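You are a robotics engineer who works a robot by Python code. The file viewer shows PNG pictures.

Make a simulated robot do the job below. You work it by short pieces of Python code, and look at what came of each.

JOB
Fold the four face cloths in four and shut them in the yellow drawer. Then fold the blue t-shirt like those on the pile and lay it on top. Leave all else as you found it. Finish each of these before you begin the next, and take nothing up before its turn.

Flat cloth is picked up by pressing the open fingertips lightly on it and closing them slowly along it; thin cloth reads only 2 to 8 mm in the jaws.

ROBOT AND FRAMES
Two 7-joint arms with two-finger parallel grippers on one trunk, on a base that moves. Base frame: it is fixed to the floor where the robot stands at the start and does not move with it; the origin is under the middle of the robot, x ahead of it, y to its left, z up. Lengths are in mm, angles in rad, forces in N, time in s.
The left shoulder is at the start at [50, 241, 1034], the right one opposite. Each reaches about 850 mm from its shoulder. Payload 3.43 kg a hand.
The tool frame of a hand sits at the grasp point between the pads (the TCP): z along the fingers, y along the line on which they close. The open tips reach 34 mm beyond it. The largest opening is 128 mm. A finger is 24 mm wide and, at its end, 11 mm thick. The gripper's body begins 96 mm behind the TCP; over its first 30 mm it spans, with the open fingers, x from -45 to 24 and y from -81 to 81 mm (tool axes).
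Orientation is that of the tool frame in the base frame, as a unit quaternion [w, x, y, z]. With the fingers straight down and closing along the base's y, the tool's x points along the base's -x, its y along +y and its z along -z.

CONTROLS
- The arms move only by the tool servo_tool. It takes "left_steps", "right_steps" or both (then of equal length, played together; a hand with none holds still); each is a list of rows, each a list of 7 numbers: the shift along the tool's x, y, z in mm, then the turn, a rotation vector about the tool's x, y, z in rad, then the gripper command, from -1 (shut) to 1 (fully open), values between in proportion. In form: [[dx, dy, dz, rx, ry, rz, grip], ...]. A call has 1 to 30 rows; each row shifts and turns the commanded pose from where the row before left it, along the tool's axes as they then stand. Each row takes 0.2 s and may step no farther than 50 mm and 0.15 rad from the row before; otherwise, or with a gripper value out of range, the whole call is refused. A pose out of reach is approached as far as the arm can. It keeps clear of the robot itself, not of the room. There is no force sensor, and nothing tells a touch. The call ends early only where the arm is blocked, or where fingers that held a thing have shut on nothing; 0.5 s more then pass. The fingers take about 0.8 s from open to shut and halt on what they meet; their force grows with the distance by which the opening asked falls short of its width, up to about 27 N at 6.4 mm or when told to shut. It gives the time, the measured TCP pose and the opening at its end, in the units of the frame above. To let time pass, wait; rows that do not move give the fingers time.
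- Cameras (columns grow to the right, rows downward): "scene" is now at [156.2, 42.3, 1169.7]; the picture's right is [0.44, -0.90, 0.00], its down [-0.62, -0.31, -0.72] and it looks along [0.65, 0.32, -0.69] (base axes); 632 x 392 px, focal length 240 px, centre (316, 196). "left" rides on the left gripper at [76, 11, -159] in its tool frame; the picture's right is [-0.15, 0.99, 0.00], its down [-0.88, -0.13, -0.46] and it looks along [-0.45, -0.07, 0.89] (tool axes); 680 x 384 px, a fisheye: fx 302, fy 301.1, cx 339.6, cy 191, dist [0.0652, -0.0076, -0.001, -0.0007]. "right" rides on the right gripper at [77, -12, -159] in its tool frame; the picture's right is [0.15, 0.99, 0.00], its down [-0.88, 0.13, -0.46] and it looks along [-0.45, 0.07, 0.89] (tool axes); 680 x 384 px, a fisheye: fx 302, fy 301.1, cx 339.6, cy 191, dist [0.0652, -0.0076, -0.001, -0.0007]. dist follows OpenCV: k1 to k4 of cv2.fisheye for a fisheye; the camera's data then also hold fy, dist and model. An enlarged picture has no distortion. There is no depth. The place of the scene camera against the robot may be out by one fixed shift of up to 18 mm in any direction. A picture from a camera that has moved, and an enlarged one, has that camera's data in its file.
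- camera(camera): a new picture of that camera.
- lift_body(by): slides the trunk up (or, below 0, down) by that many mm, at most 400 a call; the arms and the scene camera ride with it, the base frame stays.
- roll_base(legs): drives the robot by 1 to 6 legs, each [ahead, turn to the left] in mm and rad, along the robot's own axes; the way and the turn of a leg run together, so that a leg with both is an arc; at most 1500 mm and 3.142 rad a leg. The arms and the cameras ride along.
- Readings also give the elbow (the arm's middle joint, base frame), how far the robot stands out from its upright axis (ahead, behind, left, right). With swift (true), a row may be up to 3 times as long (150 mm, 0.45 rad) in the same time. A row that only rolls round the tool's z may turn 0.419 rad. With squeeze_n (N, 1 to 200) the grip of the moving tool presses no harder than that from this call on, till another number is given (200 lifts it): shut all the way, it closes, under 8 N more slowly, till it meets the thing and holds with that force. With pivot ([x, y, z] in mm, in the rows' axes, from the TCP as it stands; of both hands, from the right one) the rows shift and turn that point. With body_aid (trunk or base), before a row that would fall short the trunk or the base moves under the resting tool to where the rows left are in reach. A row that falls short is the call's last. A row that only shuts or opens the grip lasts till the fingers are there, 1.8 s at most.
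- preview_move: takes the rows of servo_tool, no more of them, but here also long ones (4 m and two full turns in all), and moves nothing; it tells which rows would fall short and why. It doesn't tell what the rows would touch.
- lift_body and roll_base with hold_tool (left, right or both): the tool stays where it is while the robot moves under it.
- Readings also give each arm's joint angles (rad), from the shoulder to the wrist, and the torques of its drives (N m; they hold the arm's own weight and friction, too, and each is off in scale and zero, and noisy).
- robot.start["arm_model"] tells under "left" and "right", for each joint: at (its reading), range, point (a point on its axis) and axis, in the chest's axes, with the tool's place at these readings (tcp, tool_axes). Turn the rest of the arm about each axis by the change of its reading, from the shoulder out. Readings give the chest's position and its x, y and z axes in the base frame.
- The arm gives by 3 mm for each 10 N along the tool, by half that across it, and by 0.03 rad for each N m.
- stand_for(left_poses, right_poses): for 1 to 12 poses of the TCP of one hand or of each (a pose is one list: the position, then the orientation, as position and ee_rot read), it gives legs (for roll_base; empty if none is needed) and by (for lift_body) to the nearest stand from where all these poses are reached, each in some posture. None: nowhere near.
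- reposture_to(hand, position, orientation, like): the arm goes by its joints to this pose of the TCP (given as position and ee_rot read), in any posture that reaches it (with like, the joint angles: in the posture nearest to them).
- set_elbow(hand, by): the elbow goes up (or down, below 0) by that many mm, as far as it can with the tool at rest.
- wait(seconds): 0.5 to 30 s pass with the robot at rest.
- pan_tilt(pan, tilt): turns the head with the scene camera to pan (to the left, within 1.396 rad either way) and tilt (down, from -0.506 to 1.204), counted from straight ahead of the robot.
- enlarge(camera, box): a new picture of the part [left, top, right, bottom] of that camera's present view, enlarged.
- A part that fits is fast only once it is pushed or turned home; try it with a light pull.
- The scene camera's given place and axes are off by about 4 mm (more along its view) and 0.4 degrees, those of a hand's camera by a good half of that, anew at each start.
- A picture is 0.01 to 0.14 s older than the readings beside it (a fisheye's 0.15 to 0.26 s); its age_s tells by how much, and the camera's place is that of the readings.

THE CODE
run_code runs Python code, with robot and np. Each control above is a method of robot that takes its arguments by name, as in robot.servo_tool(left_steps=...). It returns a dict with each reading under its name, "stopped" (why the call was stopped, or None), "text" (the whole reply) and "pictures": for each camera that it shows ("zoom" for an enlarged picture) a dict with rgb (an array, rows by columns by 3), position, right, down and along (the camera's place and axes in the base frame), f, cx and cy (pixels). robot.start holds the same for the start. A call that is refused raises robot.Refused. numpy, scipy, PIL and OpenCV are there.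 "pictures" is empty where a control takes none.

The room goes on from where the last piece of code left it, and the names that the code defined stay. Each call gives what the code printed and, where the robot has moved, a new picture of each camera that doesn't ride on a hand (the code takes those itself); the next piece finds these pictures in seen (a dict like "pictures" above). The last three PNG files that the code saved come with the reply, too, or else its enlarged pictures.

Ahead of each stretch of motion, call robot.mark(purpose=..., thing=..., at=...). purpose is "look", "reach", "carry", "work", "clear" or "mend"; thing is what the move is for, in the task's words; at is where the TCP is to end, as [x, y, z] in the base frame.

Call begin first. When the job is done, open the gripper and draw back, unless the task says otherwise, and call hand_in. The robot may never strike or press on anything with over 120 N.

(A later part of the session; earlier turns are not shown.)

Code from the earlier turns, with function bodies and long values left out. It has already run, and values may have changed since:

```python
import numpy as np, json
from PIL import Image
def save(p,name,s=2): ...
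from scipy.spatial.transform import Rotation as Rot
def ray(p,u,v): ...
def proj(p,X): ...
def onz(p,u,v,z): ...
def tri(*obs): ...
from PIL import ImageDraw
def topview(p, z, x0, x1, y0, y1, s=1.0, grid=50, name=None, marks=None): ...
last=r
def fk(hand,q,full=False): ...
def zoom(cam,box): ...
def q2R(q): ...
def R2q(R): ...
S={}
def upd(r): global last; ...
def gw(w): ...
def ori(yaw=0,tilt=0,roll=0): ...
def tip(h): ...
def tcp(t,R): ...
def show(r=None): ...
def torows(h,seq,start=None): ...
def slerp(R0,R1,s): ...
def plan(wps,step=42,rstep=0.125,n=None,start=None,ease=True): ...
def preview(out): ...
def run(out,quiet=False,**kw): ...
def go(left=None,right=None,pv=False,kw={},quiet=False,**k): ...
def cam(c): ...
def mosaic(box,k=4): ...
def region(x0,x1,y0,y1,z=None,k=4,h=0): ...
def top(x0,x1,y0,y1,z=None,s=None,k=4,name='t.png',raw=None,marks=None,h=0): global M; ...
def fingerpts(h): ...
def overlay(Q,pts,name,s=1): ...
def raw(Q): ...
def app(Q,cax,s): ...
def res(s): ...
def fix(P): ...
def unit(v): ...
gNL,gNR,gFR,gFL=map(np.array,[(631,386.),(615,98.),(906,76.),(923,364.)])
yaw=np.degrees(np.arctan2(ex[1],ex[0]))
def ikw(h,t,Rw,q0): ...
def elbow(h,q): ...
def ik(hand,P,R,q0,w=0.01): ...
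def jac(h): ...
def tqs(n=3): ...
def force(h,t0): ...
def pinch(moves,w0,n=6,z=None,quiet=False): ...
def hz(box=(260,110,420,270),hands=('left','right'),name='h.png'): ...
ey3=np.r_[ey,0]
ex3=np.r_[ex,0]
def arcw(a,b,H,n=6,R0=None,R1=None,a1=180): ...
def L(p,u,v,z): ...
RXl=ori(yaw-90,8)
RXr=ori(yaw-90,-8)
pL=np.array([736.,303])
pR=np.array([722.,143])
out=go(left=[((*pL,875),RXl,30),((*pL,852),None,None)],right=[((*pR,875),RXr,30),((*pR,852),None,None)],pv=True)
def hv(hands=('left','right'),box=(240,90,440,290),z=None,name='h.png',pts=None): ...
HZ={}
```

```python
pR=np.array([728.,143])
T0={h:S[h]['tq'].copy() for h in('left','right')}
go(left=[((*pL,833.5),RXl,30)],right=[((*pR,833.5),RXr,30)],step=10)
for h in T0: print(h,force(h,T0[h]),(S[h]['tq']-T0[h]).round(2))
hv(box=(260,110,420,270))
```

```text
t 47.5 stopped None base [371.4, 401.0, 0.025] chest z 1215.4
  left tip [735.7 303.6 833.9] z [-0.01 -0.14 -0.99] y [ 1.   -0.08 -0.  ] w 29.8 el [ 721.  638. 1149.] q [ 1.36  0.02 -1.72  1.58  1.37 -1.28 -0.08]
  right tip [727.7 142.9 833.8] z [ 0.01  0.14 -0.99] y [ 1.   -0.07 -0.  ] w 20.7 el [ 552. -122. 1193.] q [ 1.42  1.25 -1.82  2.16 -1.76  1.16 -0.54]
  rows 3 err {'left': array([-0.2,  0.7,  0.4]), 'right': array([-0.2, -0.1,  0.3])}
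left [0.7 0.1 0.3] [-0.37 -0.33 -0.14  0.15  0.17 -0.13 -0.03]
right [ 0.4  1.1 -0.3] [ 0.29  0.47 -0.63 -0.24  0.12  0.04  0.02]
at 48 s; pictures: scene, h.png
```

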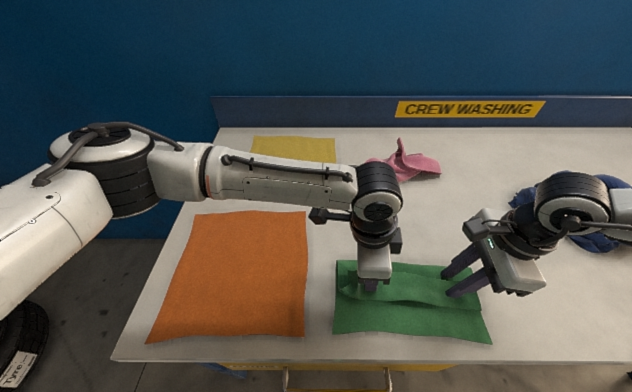

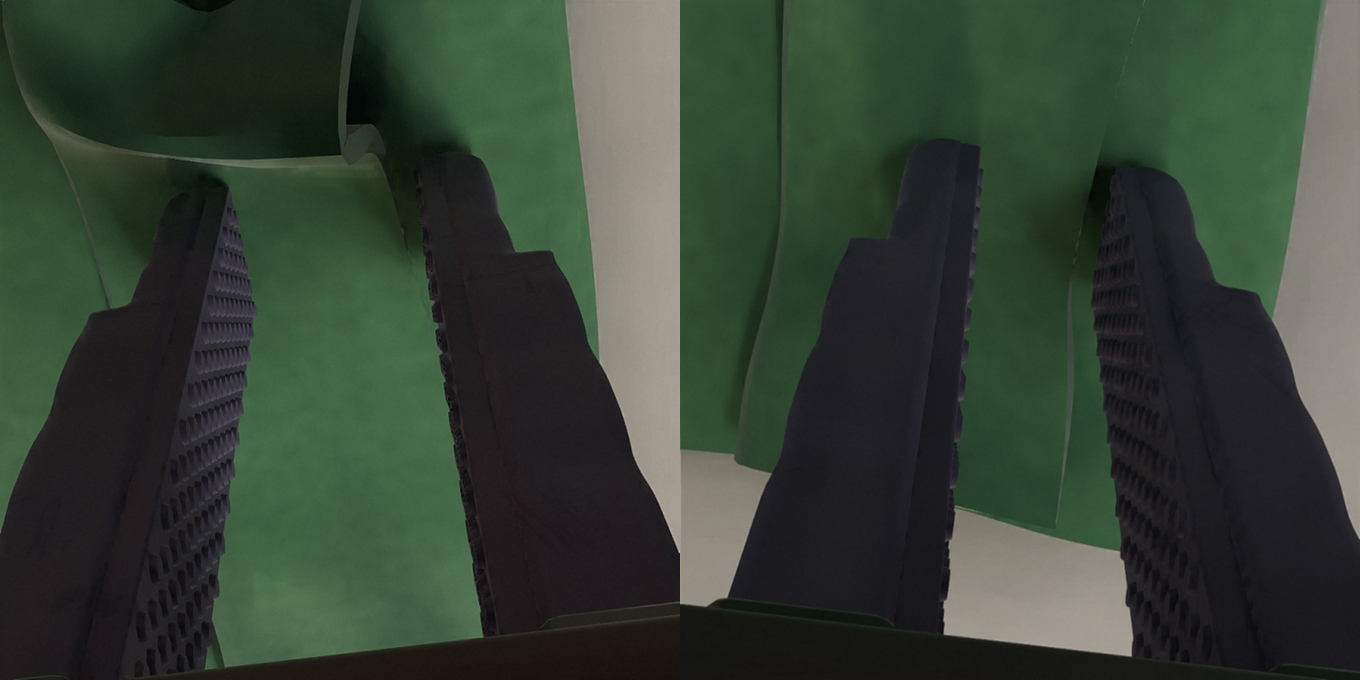

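```python
print(robot.camera(camera='right').keys())
T0={h:S[h]['tq'].copy() for h in('left','right')}
go(left=[((*pL,831.5),RXl,30)],right=[((*pR,831.5),RXr,30)],step=10)
for h in T0: print(h,force(h,T0[h]),(S[h]['tq']-T0[h]).round(2))
hv(box=(260,110,420,270));print(last['text'])
```

```text
dict_keys(['stopped', 'text', 'taken', 'pictures'])
t 48.2 stopped None base [371.4, 401.0, 0.025] chest z 1215.5
  left tip [736.7 302.8 831.7] z [-0.01 -0.13 -0.99] y [ 1.   -0.08  0.  ] w 29.9 el [ 720.  634. 1149.] q [ 1.36  0.   -1.73  1.57  1.37 -1.29 -0.07]
  right tip [727.9 143.  832.1] z [ 0.01  0.14 -0.99] y [ 1.   -0.07 -0.  ] w 29.5 el [ 553. -122. 1193.] q [ 1.42  1.25 -1.83  2.16 -1.76  1.15 -0.54]
  rows 1 err {'left': array([ 0.5, -0.4,  0.2]), 'right': array([-0. ,  0. ,  0.6])}
left [-0.9  2.   3.1] [-0.49 -0.65 -0.46 -0.63 -0.25  0.07 -0.02]
right [-0.3 -1.   2.1] [-0.54 -0.45 -0.24  0.04 -0.01 -0.08  0.02]
t: 48.2
left_position: [736.9, 307.3, 865.4]
left_ee_rot: [0.046, 0.732, 0.678, -0.047]
left_gripper_width: 29.9
left_joint angles: [1.363, 0.003, -1.726, 1.574, 1.367, -1.288, -0.073]
left_joint torques: [12.49, -2.47, 5.17, 0.41, -0.09, 0.27, 0.1]
left_elbow: [720.0, 634.0, 1149.0]
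right_position: [727.6, 138.3, 865.8]
right_ee_rot: [-0.048, 0.731, 0.679, 0.051]
right_gripper_width: 29.5
right_joint angles: [1.421, 1.246, -1.826, 2.161, -1.765, 1.152, -0.536]
right_joint torques: [8.17, 0.27, 4.26, 0.4, -0.17, -0.5, 0.0]
right_elbow: [553.0, -122.0, 1193.0]
left joints allow a turn about the tool's z of: [2.967, -3.665]
right joints allow a turn about the tool's z of: [3.491, -2.443]
trunk travel left (down, up): [-387.0, 14.0]
robot x, y, heading: [371.4, 401.0, 0.025]
stands out: [430.0, 280.0, 290.0, 590.0]
chest position: [373.5, 402.4, 1215.5]
chest axes: [[0.9996, 0.0266, 0.0002], [-0.0266, 0.9996, 0.0], [-0.0002, 0.0, 1.0]]
head pan, tilt: [0.0, 0.85]
at 48 s; pictures: scene, h.png
```

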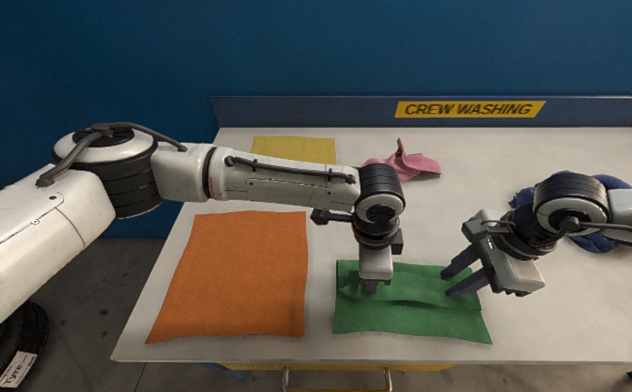

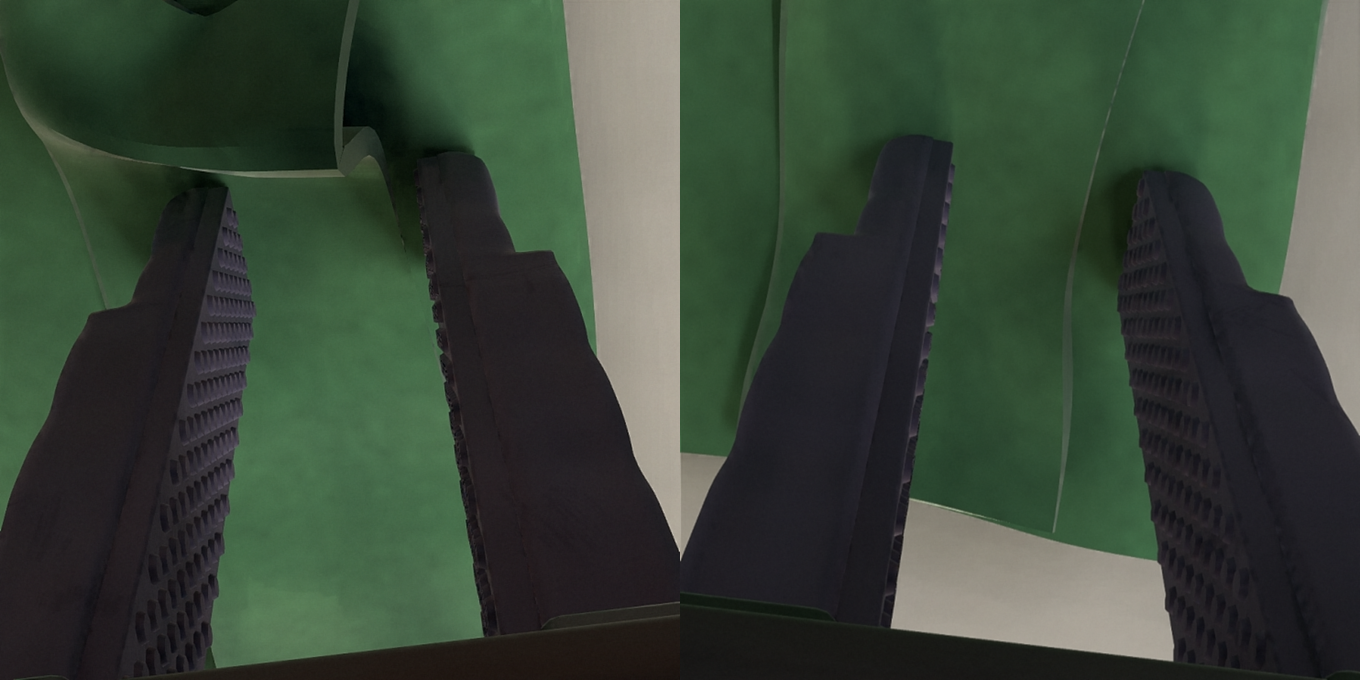

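```python
pinch({'left':8*ex3,'right':6*ex3},30,n=5,z=831.8)
hv(box=(260,110,420,270),name='a.png')
go(left=[(tip('left')+[-6,0,25],None,None)],right=[(tip('right')+[-6,0,25],None,None)],step=15)
hv(box=(200,40,480,320),name='b.png');top(570,850,20,440,k=4,h=60)
```

```text
t 54.9 stopped None base [371.4, 401.0, 0.025] chest z 1215.4
  left tip [743.8 301.6 831.6] z [-0.01 -0.13 -0.99] y [ 1.   -0.08 -0.  ] w 4.5 el [ 720.  633. 1148.] q [ 1.36 -0.   -1.72  1.54  1.38 -1.29 -0.1 ]
  right tip [733.9 143.  831.5] z [ 0.01  0.14 -0.99] y [ 1.   -0.07  0.  ] w 3.4 el [ 556. -121. 1192.] q [ 1.42  1.24 -1.82  2.14 -1.76  1.15 -0.55]
  rows 7 err {'left': array([-0.7, -0.6, -0.2]), 'right': array([-0.1,  0.5, -0.3])}
t 55.8 stopped None base [371.4, 401.0, 0.025] chest z 1215.4
  left tip [738.  302.  856.1] z [-0.01 -0.13 -0.99] y [ 1.   -0.07  0.  ] w 4.5 el [ 723.  636. 1160.] q [ 1.4   0.01 -1.68  1.59  1.4  -1.33 -0.07]
  right tip [728.1 143.2 855.9] z [ 0.01  0.14 -0.99] y [ 1.   -0.07  0.  ] w 3.2 el [ 547. -125. 1199.] q [ 1.46  1.27 -1.78  2.19 -1.72  1.21 -0.54]
  rows 2 err {'left': array([ 0.1,  0.4, -0.5]), 'right': array([ 0.2,  0.2, -0.6])}
at 56 s; pictures: scene, a.png, b.png, t.png
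```

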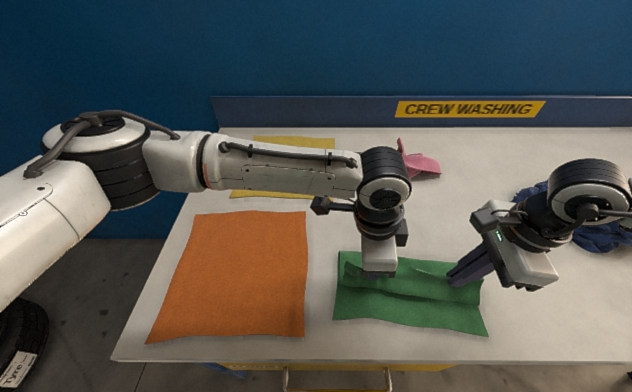

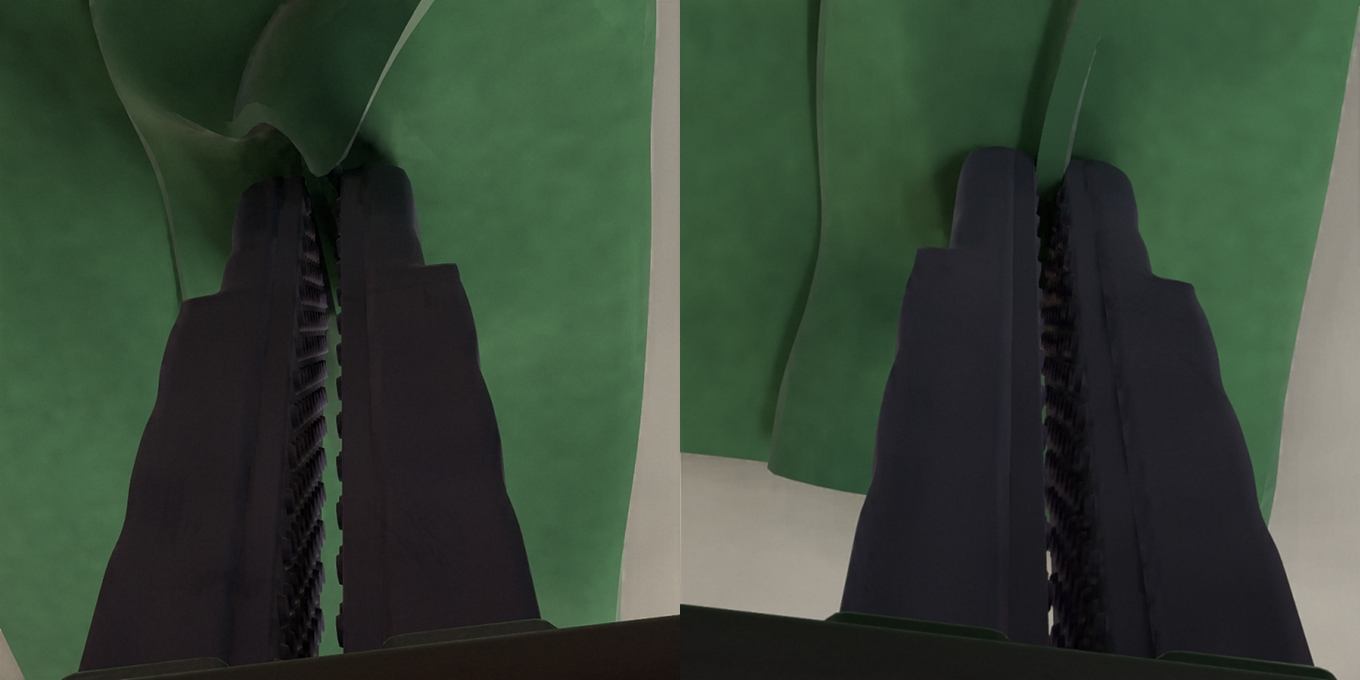

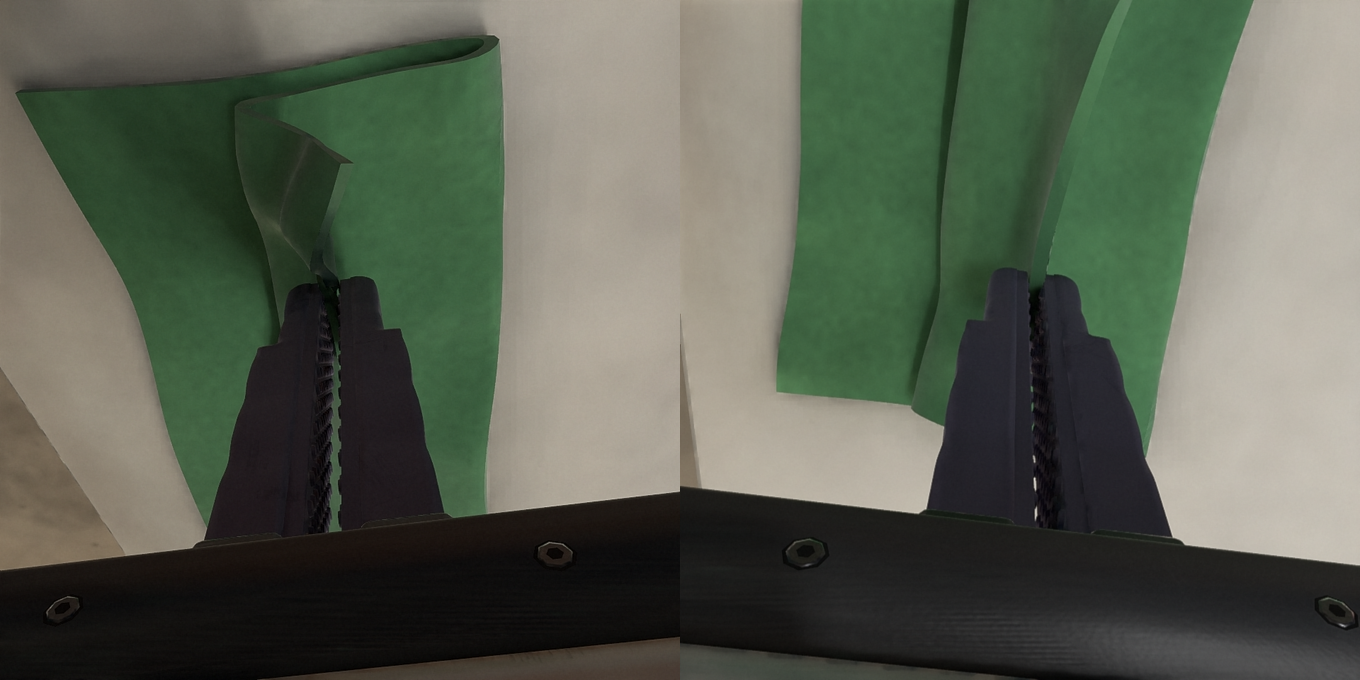

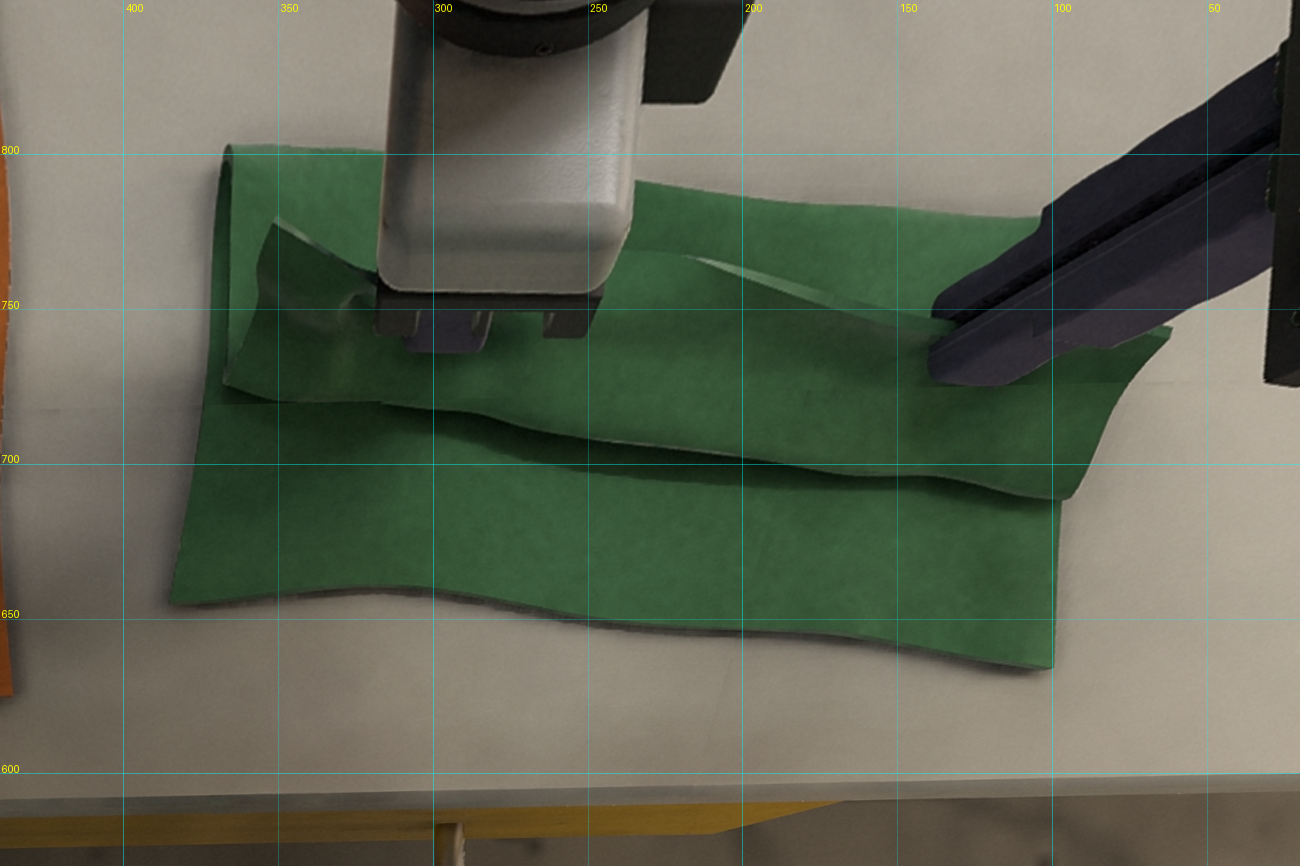

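```python
robot.mark(purpose="work", thing="green face cloth", at=[674,307,872])
out=go(left=[((715,304,872),None,None),((688,306,858),None,None),((674,307,838),None,None)],right=[((700,145,872),None,None),((670,147,858),None,None),((654,148,838),None,None)],step=20,pv=True)
if 'short' not in preview(out):
    run(out);hv(box=(200,40,480,320),name='b.png');top(570,850,20,440,k=4,h=60)
```

```text
6 every row is in reach
t 57.4 stopped None base [371.4, 401.0, 0.025] chest z 1215.6
  left tip [673.9 306.  837.7] z [-0.01 -0.13 -0.99] y [ 1.   -0.07  0.  ] w 4.5 el [ 721.  636. 1150.] q [ 1.37  0.01 -1.75  1.79  1.31 -1.31  0.14]
  right tip [653.8 147.7 838. ] z [ 0.01  0.14 -0.99] y [ 1.   -0.07  0.  ] w 3.2 el [ 506. -138. 1196.] q [ 1.36  1.4  -1.84  2.42 -1.91  1.16 -0.41]
  rows 6 err {'left': array([-0.1, -1. , -0.3]), 'right': array([-0.3, -0.4,  0. ])}
at 57 s; pictures: scene, b.png, t.png
```

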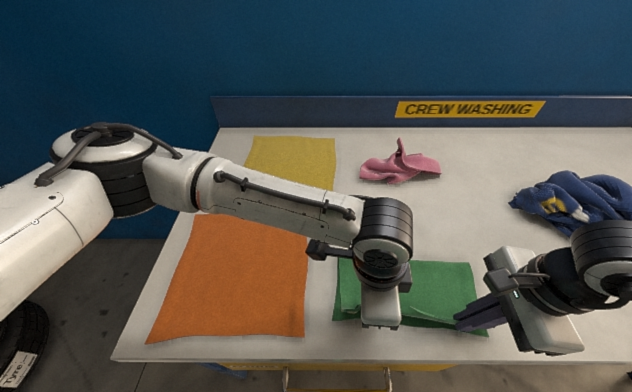

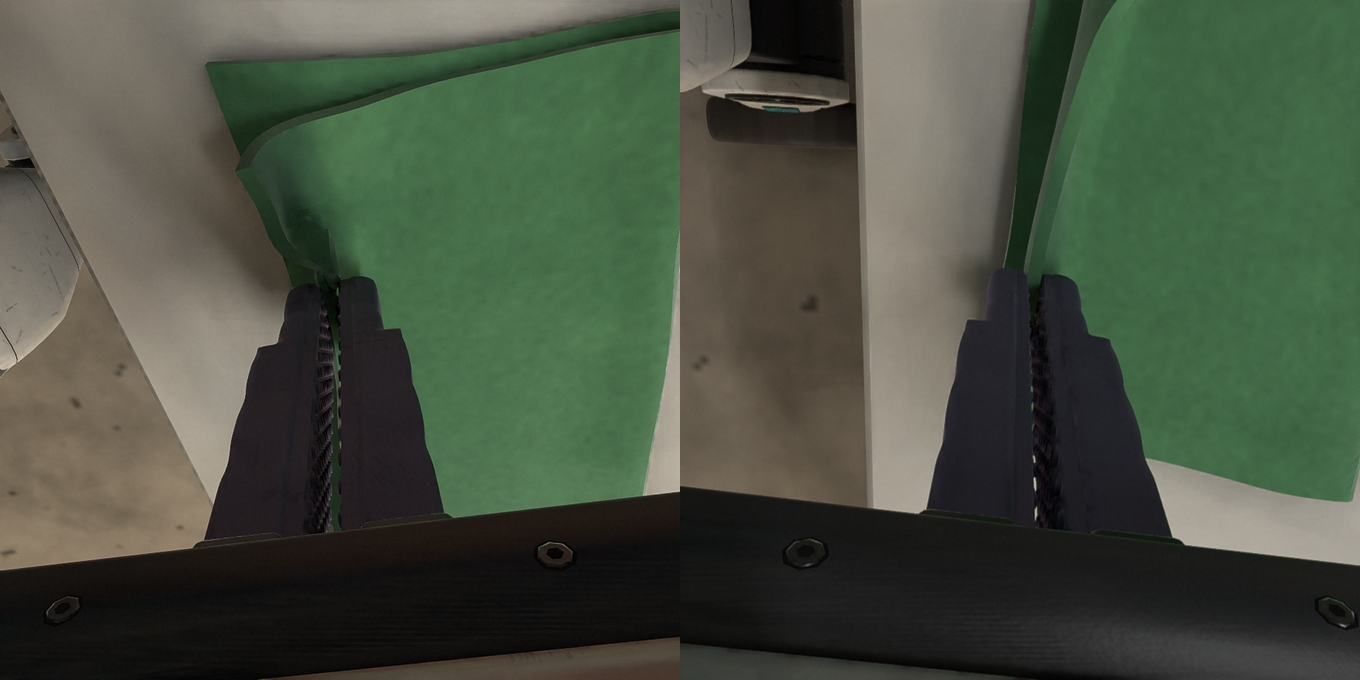

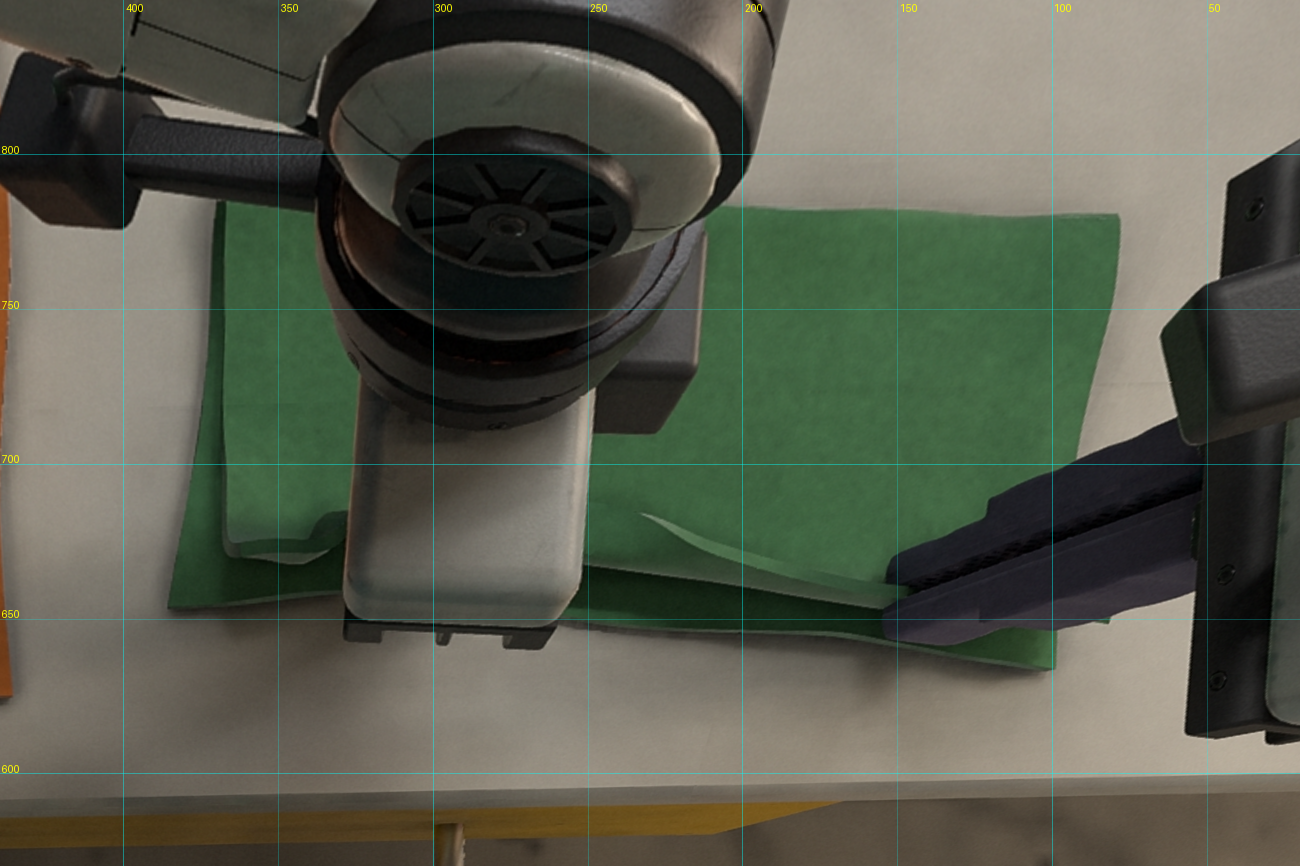

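```python
robot.mark(purpose="clear", thing="green face cloth", at=[660,330,920])
RXr2=Rot.from_rotvec(np.radians(7)*ey3).as_matrix()@RXr;print(RXr2[:,2])
o1_=plan({'left':[((667,307,837),None,16)],'right':[((648,148,837),slerp(RXr,RXr2,.5),16)]},n=3,ease=False)
st={h:(o1_[h][-1][0]+34*o1_[h][-1][1][:,2],o1_[h][-1][1],o1_[h][-1][2]) for h in o1_}
o2_=plan({'left':[((648,308,836),None,None),((650,320,860),None,None),((690,400,920),None,None)],'right':[((629,149,836),RXr2,None),((634,140,860),None,None),((690,50,920),RXr,None)]},start=st,step=22)
out={h:o1_[h]+o2_[h] for h in o1_};t=preview(out);print(t)
if 'short' not in t:
    run(out);top(570,850,20,440,k=5,h=20)
```

```text
[-0.10986723  0.14786077 -0.98288676]
every row is in reach
t 60.9 stopped None base [371.4, 401.0, 0.025] chest z 1215.3
  left tip [688.9 401.  919.4] z [-0.01 -0.13 -0.99] y [ 1.   -0.07  0.  ] w 15.6 el [ 713.  737. 1195.] q [ 1.51  0.34 -1.61  2.08  1.48 -1.42  0.07]
  right tip [689.9  50.  920.7] z [ 0.    0.13 -0.99] y [ 1.   -0.07 -0.01] w 16.2 el [ 437. -148. 1214.] q [ 1.52  1.64 -1.62  2.25 -1.53  1.41 -0.87]
  rows 12 err {'left': array([-1.1,  1.1, -0.6]), 'right': array([0.2, 0.2, 0.7])}
at 61 s; pictures: scene, t.png
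```

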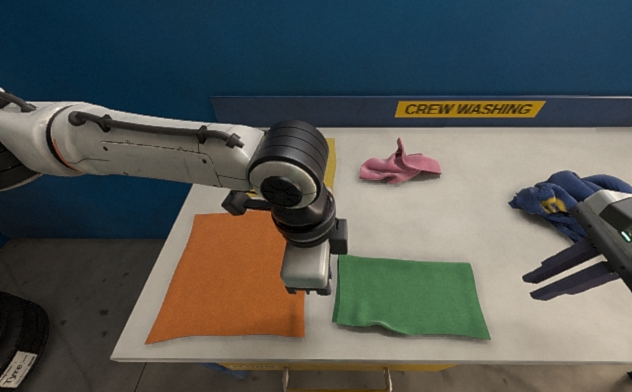

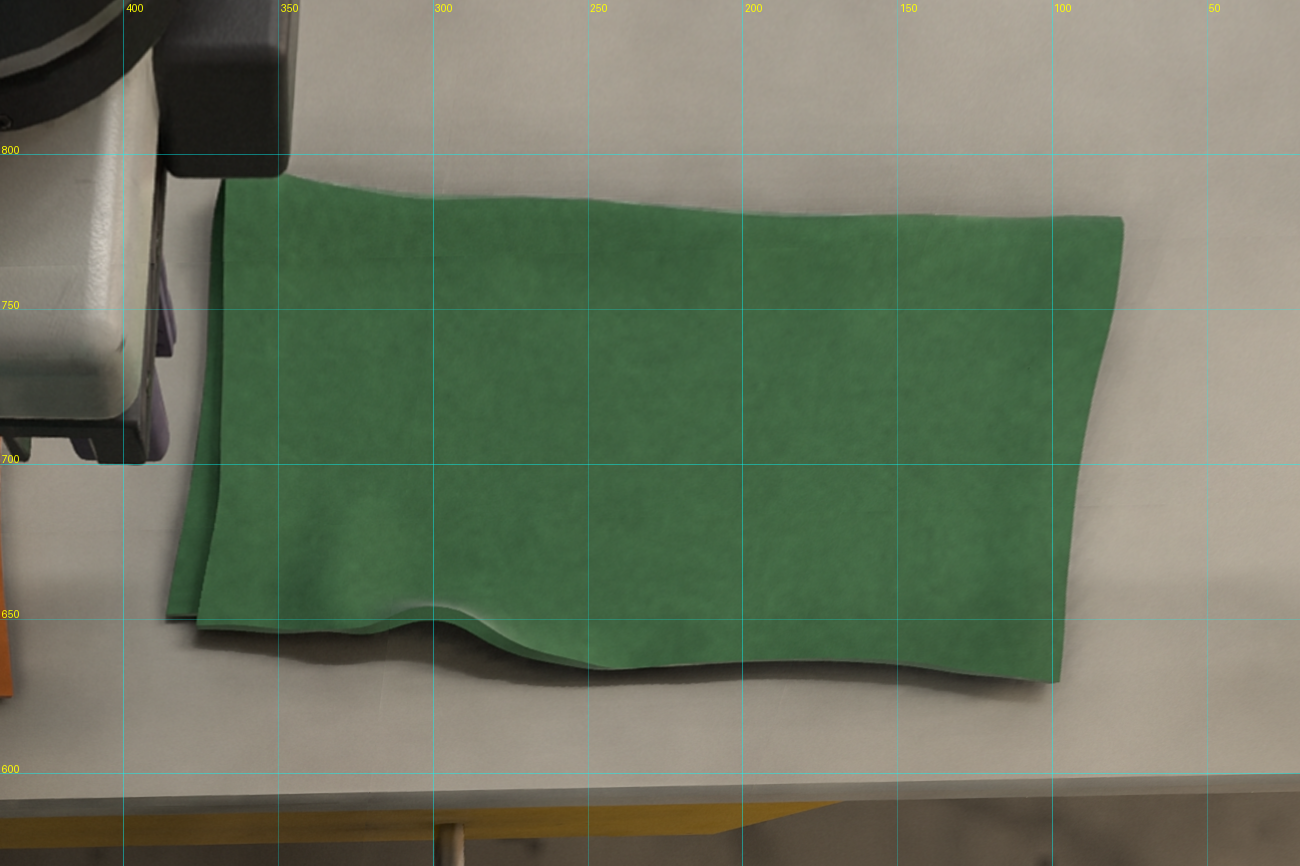

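```python
def eori(n,side=1,lean=0,tilt=0):
    """closing axis along the inward normal n (tool y = side*n); lean>0: fingers point along n; tilt about the closing axis"""
    n=unit(n);y=side*n;yw=np.degrees(np.arctan2(-y[0],y[1]))
    return Rot.from_rotvec(np.radians(lean)*np.array([n[1],-n[0],0])).as_matrix()@ori(yw,tilt)
def zc(nl,w,lean,tilt,press=1.3): return 822.5+12*abs(np.sin(np.radians(tilt)))+3*nl-press-w/2*np.sin(np.radians(lean))
E=np.array([706.,91]);n=unit([0.10,1]);Rg=eori(n,1,6);print(Rg[:,2],Rg[:,1])
c=E+12*n
robot.mark(purpose="reach", thing="green face cloth", at=[*c,859])
go(right=[((*c,880),Rg,36),((*c,845),None,None)])
hv(('right',),z=828,box=(220,70,460,310))
```

```text
[ 0.01040097  0.10400971 -0.9945219 ] [0.09895863 0.98958627 0.10452846]
t 64.6 stopped None base [371.5, 401.0, 0.025] chest z 1215.9
  left tip [688.8 401.  919.4] z [-0.01 -0.13 -0.99] y [ 1.   -0.07  0.  ] w 15.6 el [ 713.  737. 1195.] q [ 1.5   0.34 -1.61  2.08  1.48 -1.42  0.07]
  right tip [708. 103. 845.] z [ 0.02  0.11 -0.99] y [0.1  0.99 0.11] w 34.3 el [ 508. -138. 1201.] q [ 1.42  1.4  -1.8   2.23 -1.77  1.2  -2.17]
  rows 16 err {'right': array([ 0.6, -0.2, -0. ])}
at 65 s; pictures: scene, h.png
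```

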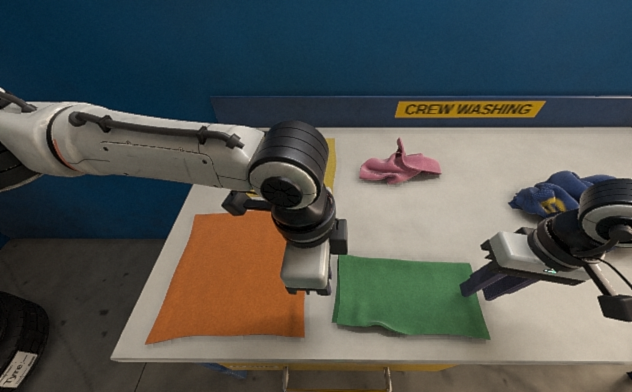

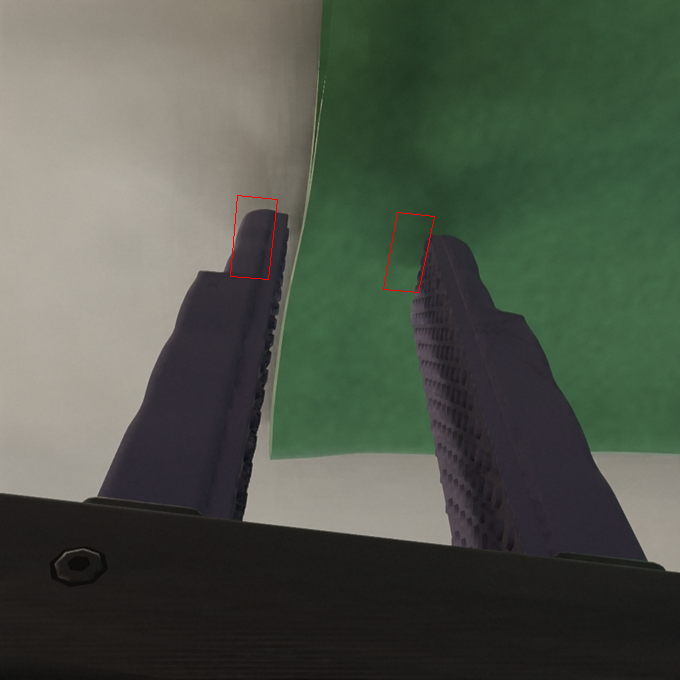

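```python
c=E+15*n;z=zc(2,36,6,0);print(z)
T0={h:S[h]['tq'].copy() for h in('left','right')}
go(right=[((*c,z),Rg,36)],step=10)
print(force('right',T0['right']))
if force('right',T0['right'])[2]>0.8:
    robot.mark(purpose="work", thing="green face cloth", at=[*c,880])
    pinch({'right':np.r_[13*n,1.0]},36,n=6,z=z)
    hv(('right',),box=(260,110,420,270),name='a.png')
    go(right=[(tip('right')+[0,-10,25],None,None)],step=15)
    hv(('right',),box=(200,40,480,320),name='b.png');top(570,850,0,420,k=5,h=40)
```

```text
825.3184876611823
t 65.5 stopped None base [371.4, 401.0, 0.025] chest z 1215.9
  left tip [688.8 400.9 919.5] z [-0.01 -0.13 -0.99] y [ 1.   -0.07  0.  ] w 15.6 el [ 713.  737. 1195.] q [ 1.5   0.34 -1.61  2.08  1.48 -1.42  0.07]
  right tip [707.1 105.4 825.7] z [ 0.01  0.1  -0.99] y [0.1  0.99 0.1 ] w 34.3 el [ 518. -134. 1195.] q [ 1.38  1.36 -1.82  2.2  -1.81  1.16 -2.15]
  rows 3 err {'right': array([-0.2, -0.5,  0.4])}
[ 2.8  1.7 -3.8]
at 66 s; pictures: scene
```

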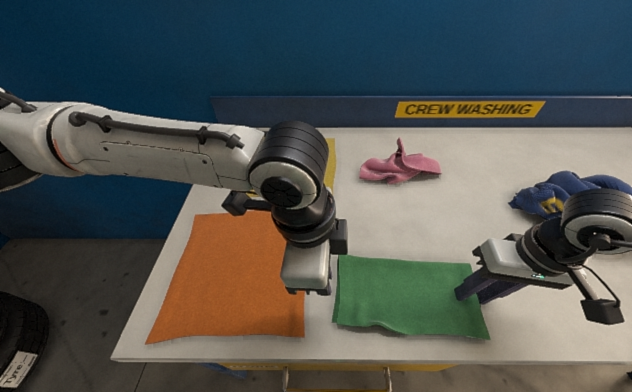

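```python
T0={h:S[h]['tq'].copy() for h in('left','right')}
go(right=[((*c,824.2),Rg,36)],step=10)
print(force('right',T0['right']),S['right']['tq']-T0['right'])
hv(('right',),box=(260,110,420,270),name='a.png')
```

```text
t 66.0 stopped None base [371.4, 401.0, 0.025] chest z 1215.9
  left tip [688.7 401.  919.4] z [-0.01 -0.13 -0.99] y [ 1.   -0.07  0.  ] w 15.6 el [ 713.  737. 1195.] q [ 1.5   0.34 -1.61  2.08  1.48 -1.42  0.07]
  right tip [707.8 106.4 824.7] z [ 0.01  0.1  -0.99] y [0.1  0.99 0.1 ] w 34.2 el [ 520. -134. 1195.] q [ 1.37  1.36 -1.82  2.2  -1.81  1.16 -2.15]
  rows 1 err {'right': array([0.5, 0.5, 0.5])}
[-2.1 -1.7  4.9] [-0.73 -1.04  0.01 -0.58 -0.11 -0.17 -0.02]
at 66 s; pictures: scene, a.png
```

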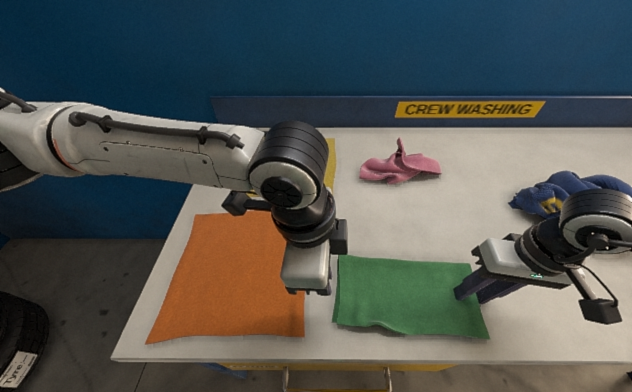

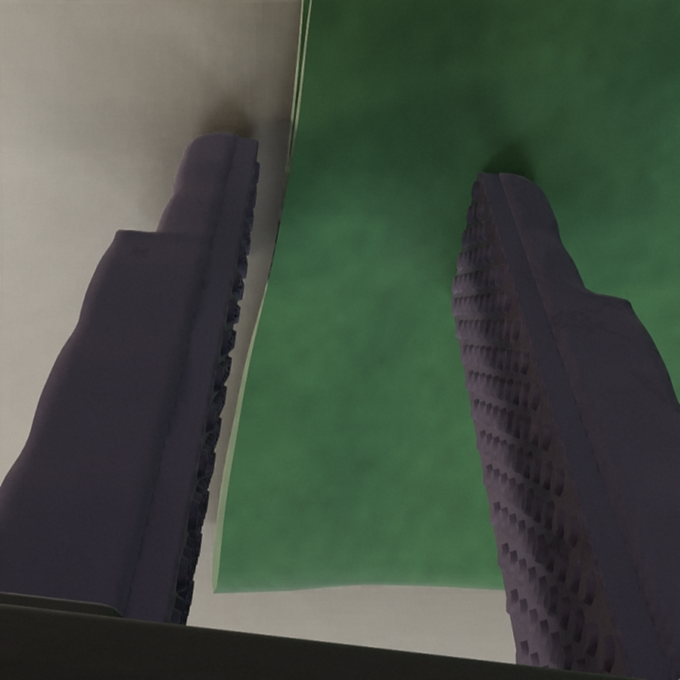

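```python
robot.mark(purpose="work", thing="green face cloth", at=[*c,880])
pinch({'right':np.r_[13*n,0.8]},36,n=6,z=824.5)
hv(('right',),box=(260,110,420,270),name='a.png')
go(right=[(tip('right')+[0,-15,25],None,None)],step=15)
hv(('right',),box=(200,40,480,320),name='b.png');top(570,850,0,420,k=5,h=40)
```

```text
t 67.9 stopped None base [371.4, 401.0, 0.025] chest z 1215.9
  left tip [688.7 401.  919.4] z [-0.01 -0.13 -0.99] y [ 1.   -0.07  0.  ] w 15.6 el [ 713.  737. 1195.] q [ 1.5   0.34 -1.61  2.08  1.48 -1.42  0.07]
  right tip [709.2 119.  826.4] z [ 0.01  0.1  -0.99] y [0.1  0.99 0.1 ] w 7.0 el [ 529. -131. 1193.] q [ 1.37  1.33 -1.81  2.21 -1.82  1.17 -2.1 ]
  rows 8 err {'right': array([-0.1, -0.3,  1.1])}
t 68.9 stopped None base [371.4, 401.0, 0.025] chest z 1215.9
  left tip [688.8 401.  919.5] z [-0.01 -0.13 -0.99] y [ 1.   -0.07  0.  ] w 15.6 el [ 713.  737. 1195.] q [ 1.5   0.34 -1.61  2.08  1.48 -1.42  0.07]
  right tip [709.6 104.6 849.7] z [ 0.01  0.11 -0.99] y [0.1  0.99 0.11] w 6.8 el [ 511. -137. 1200.] q [ 1.41  1.39 -1.77  2.23 -1.76  1.22 -2.16]
  rows 3 err {'right': array([ 0.4,  0.5, -1.7])}
at 69 s; pictures: scene, a.png, b.png, t.png
```

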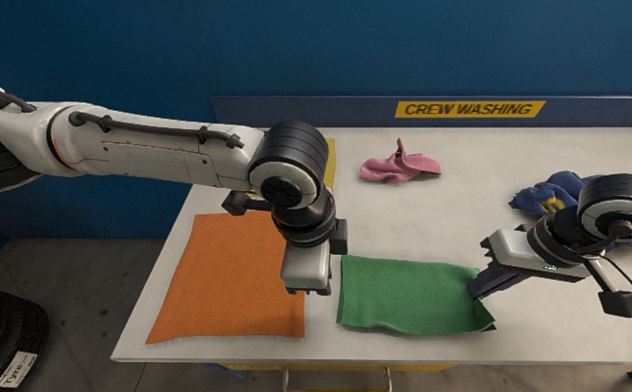

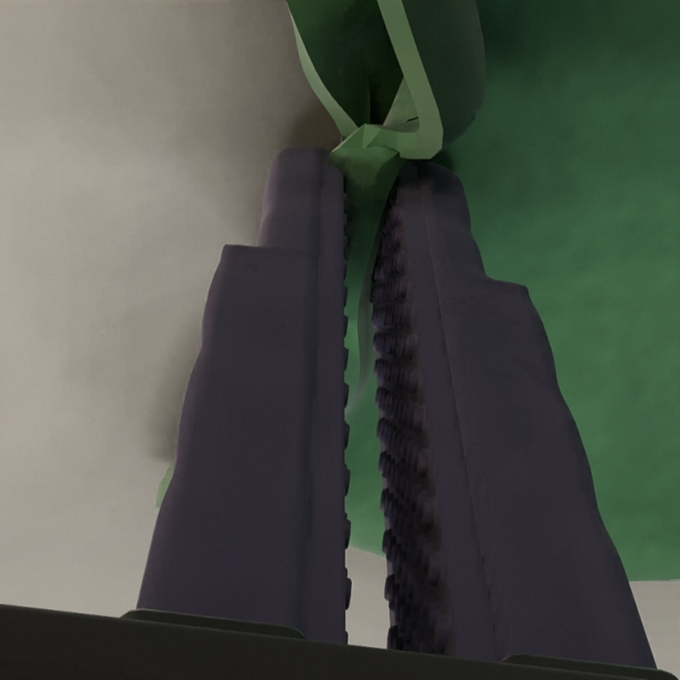

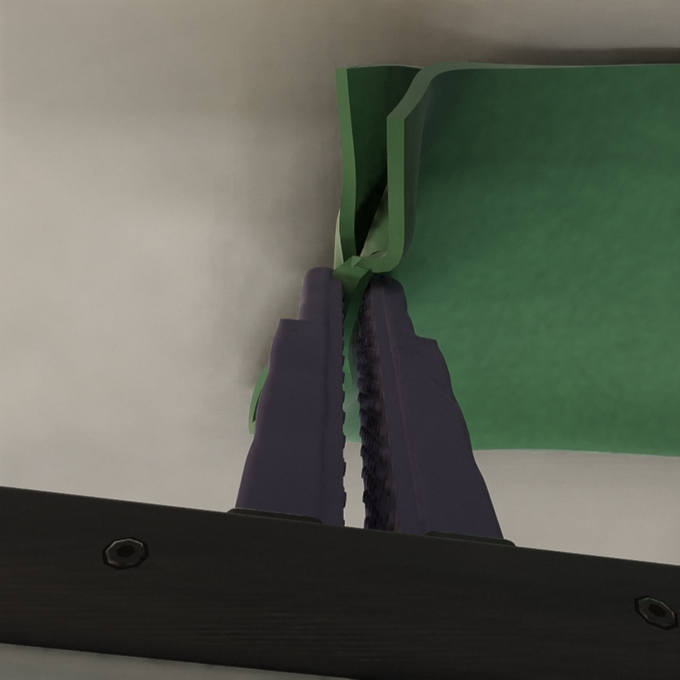

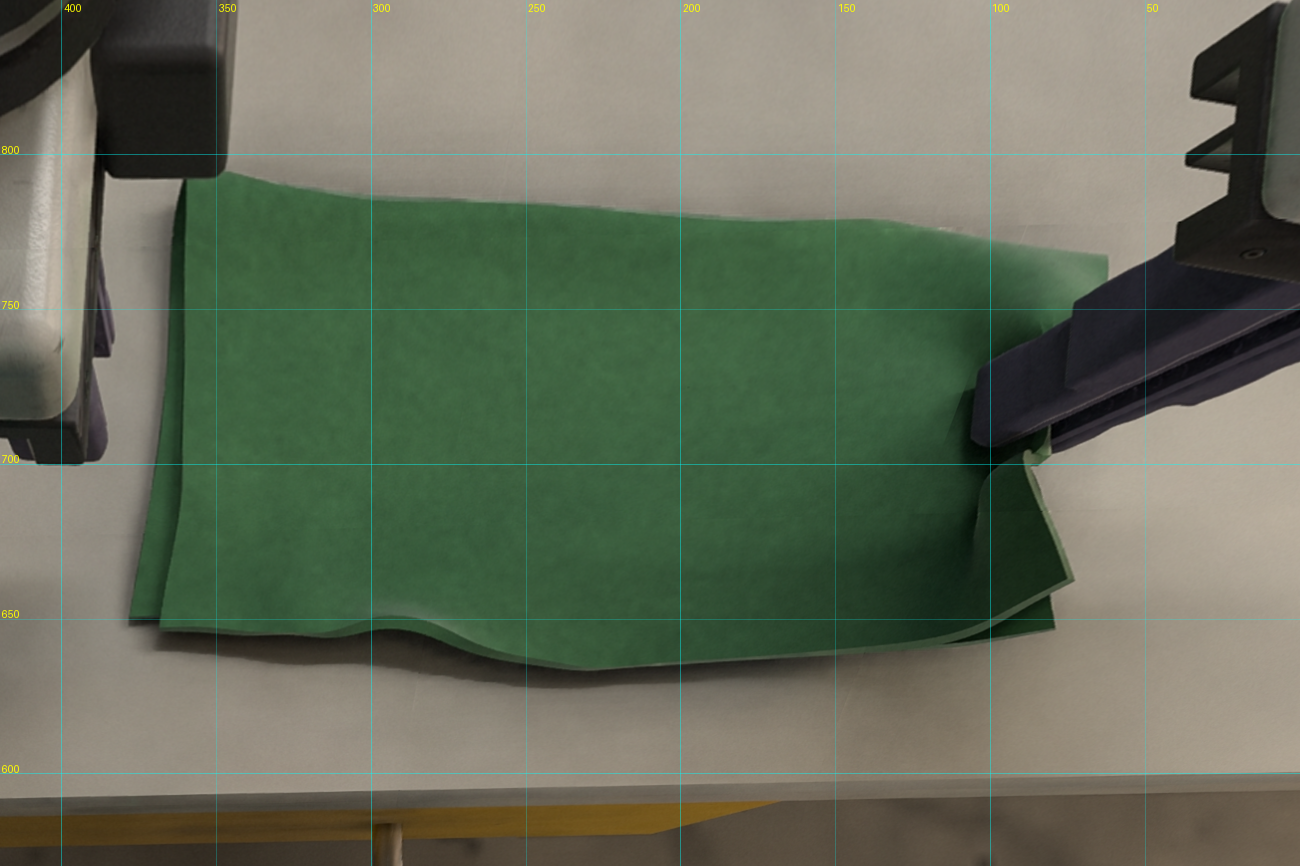

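```python
robot.mark(purpose="carry", thing="green face cloth", at=[708,-192,884])
go(right=[((708,-192,850),None,None)],step=40)
top(570,900,-280,200,k=5,h=40,raw='r.png')
```

```text
t 71.3 stopped None base [371.4, 401.0, 0.025] chest z 1216.6
  left tip [688.7 401.  919.3] z [-0.01 -0.13 -0.99] y [ 1.   -0.07  0.  ] w 15.6 el [ 713.  737. 1195.] q [ 1.5   0.34 -1.61  2.07  1.47 -1.42  0.07]
  right tip [ 707.7 -125.7  850.1] z [ 0.01  0.1  -1.  ] y [0.11 0.99 0.1 ] w 6.8 el [ 413. -147. 1192.] q [ 1.98  1.73 -2.23  1.72 -1.57  1.32 -3.01]
  rows 9 err {'right': array([-0.3, 66.6,  0.1])}
at 73 s; pictures: scene, t.png, r.png
```

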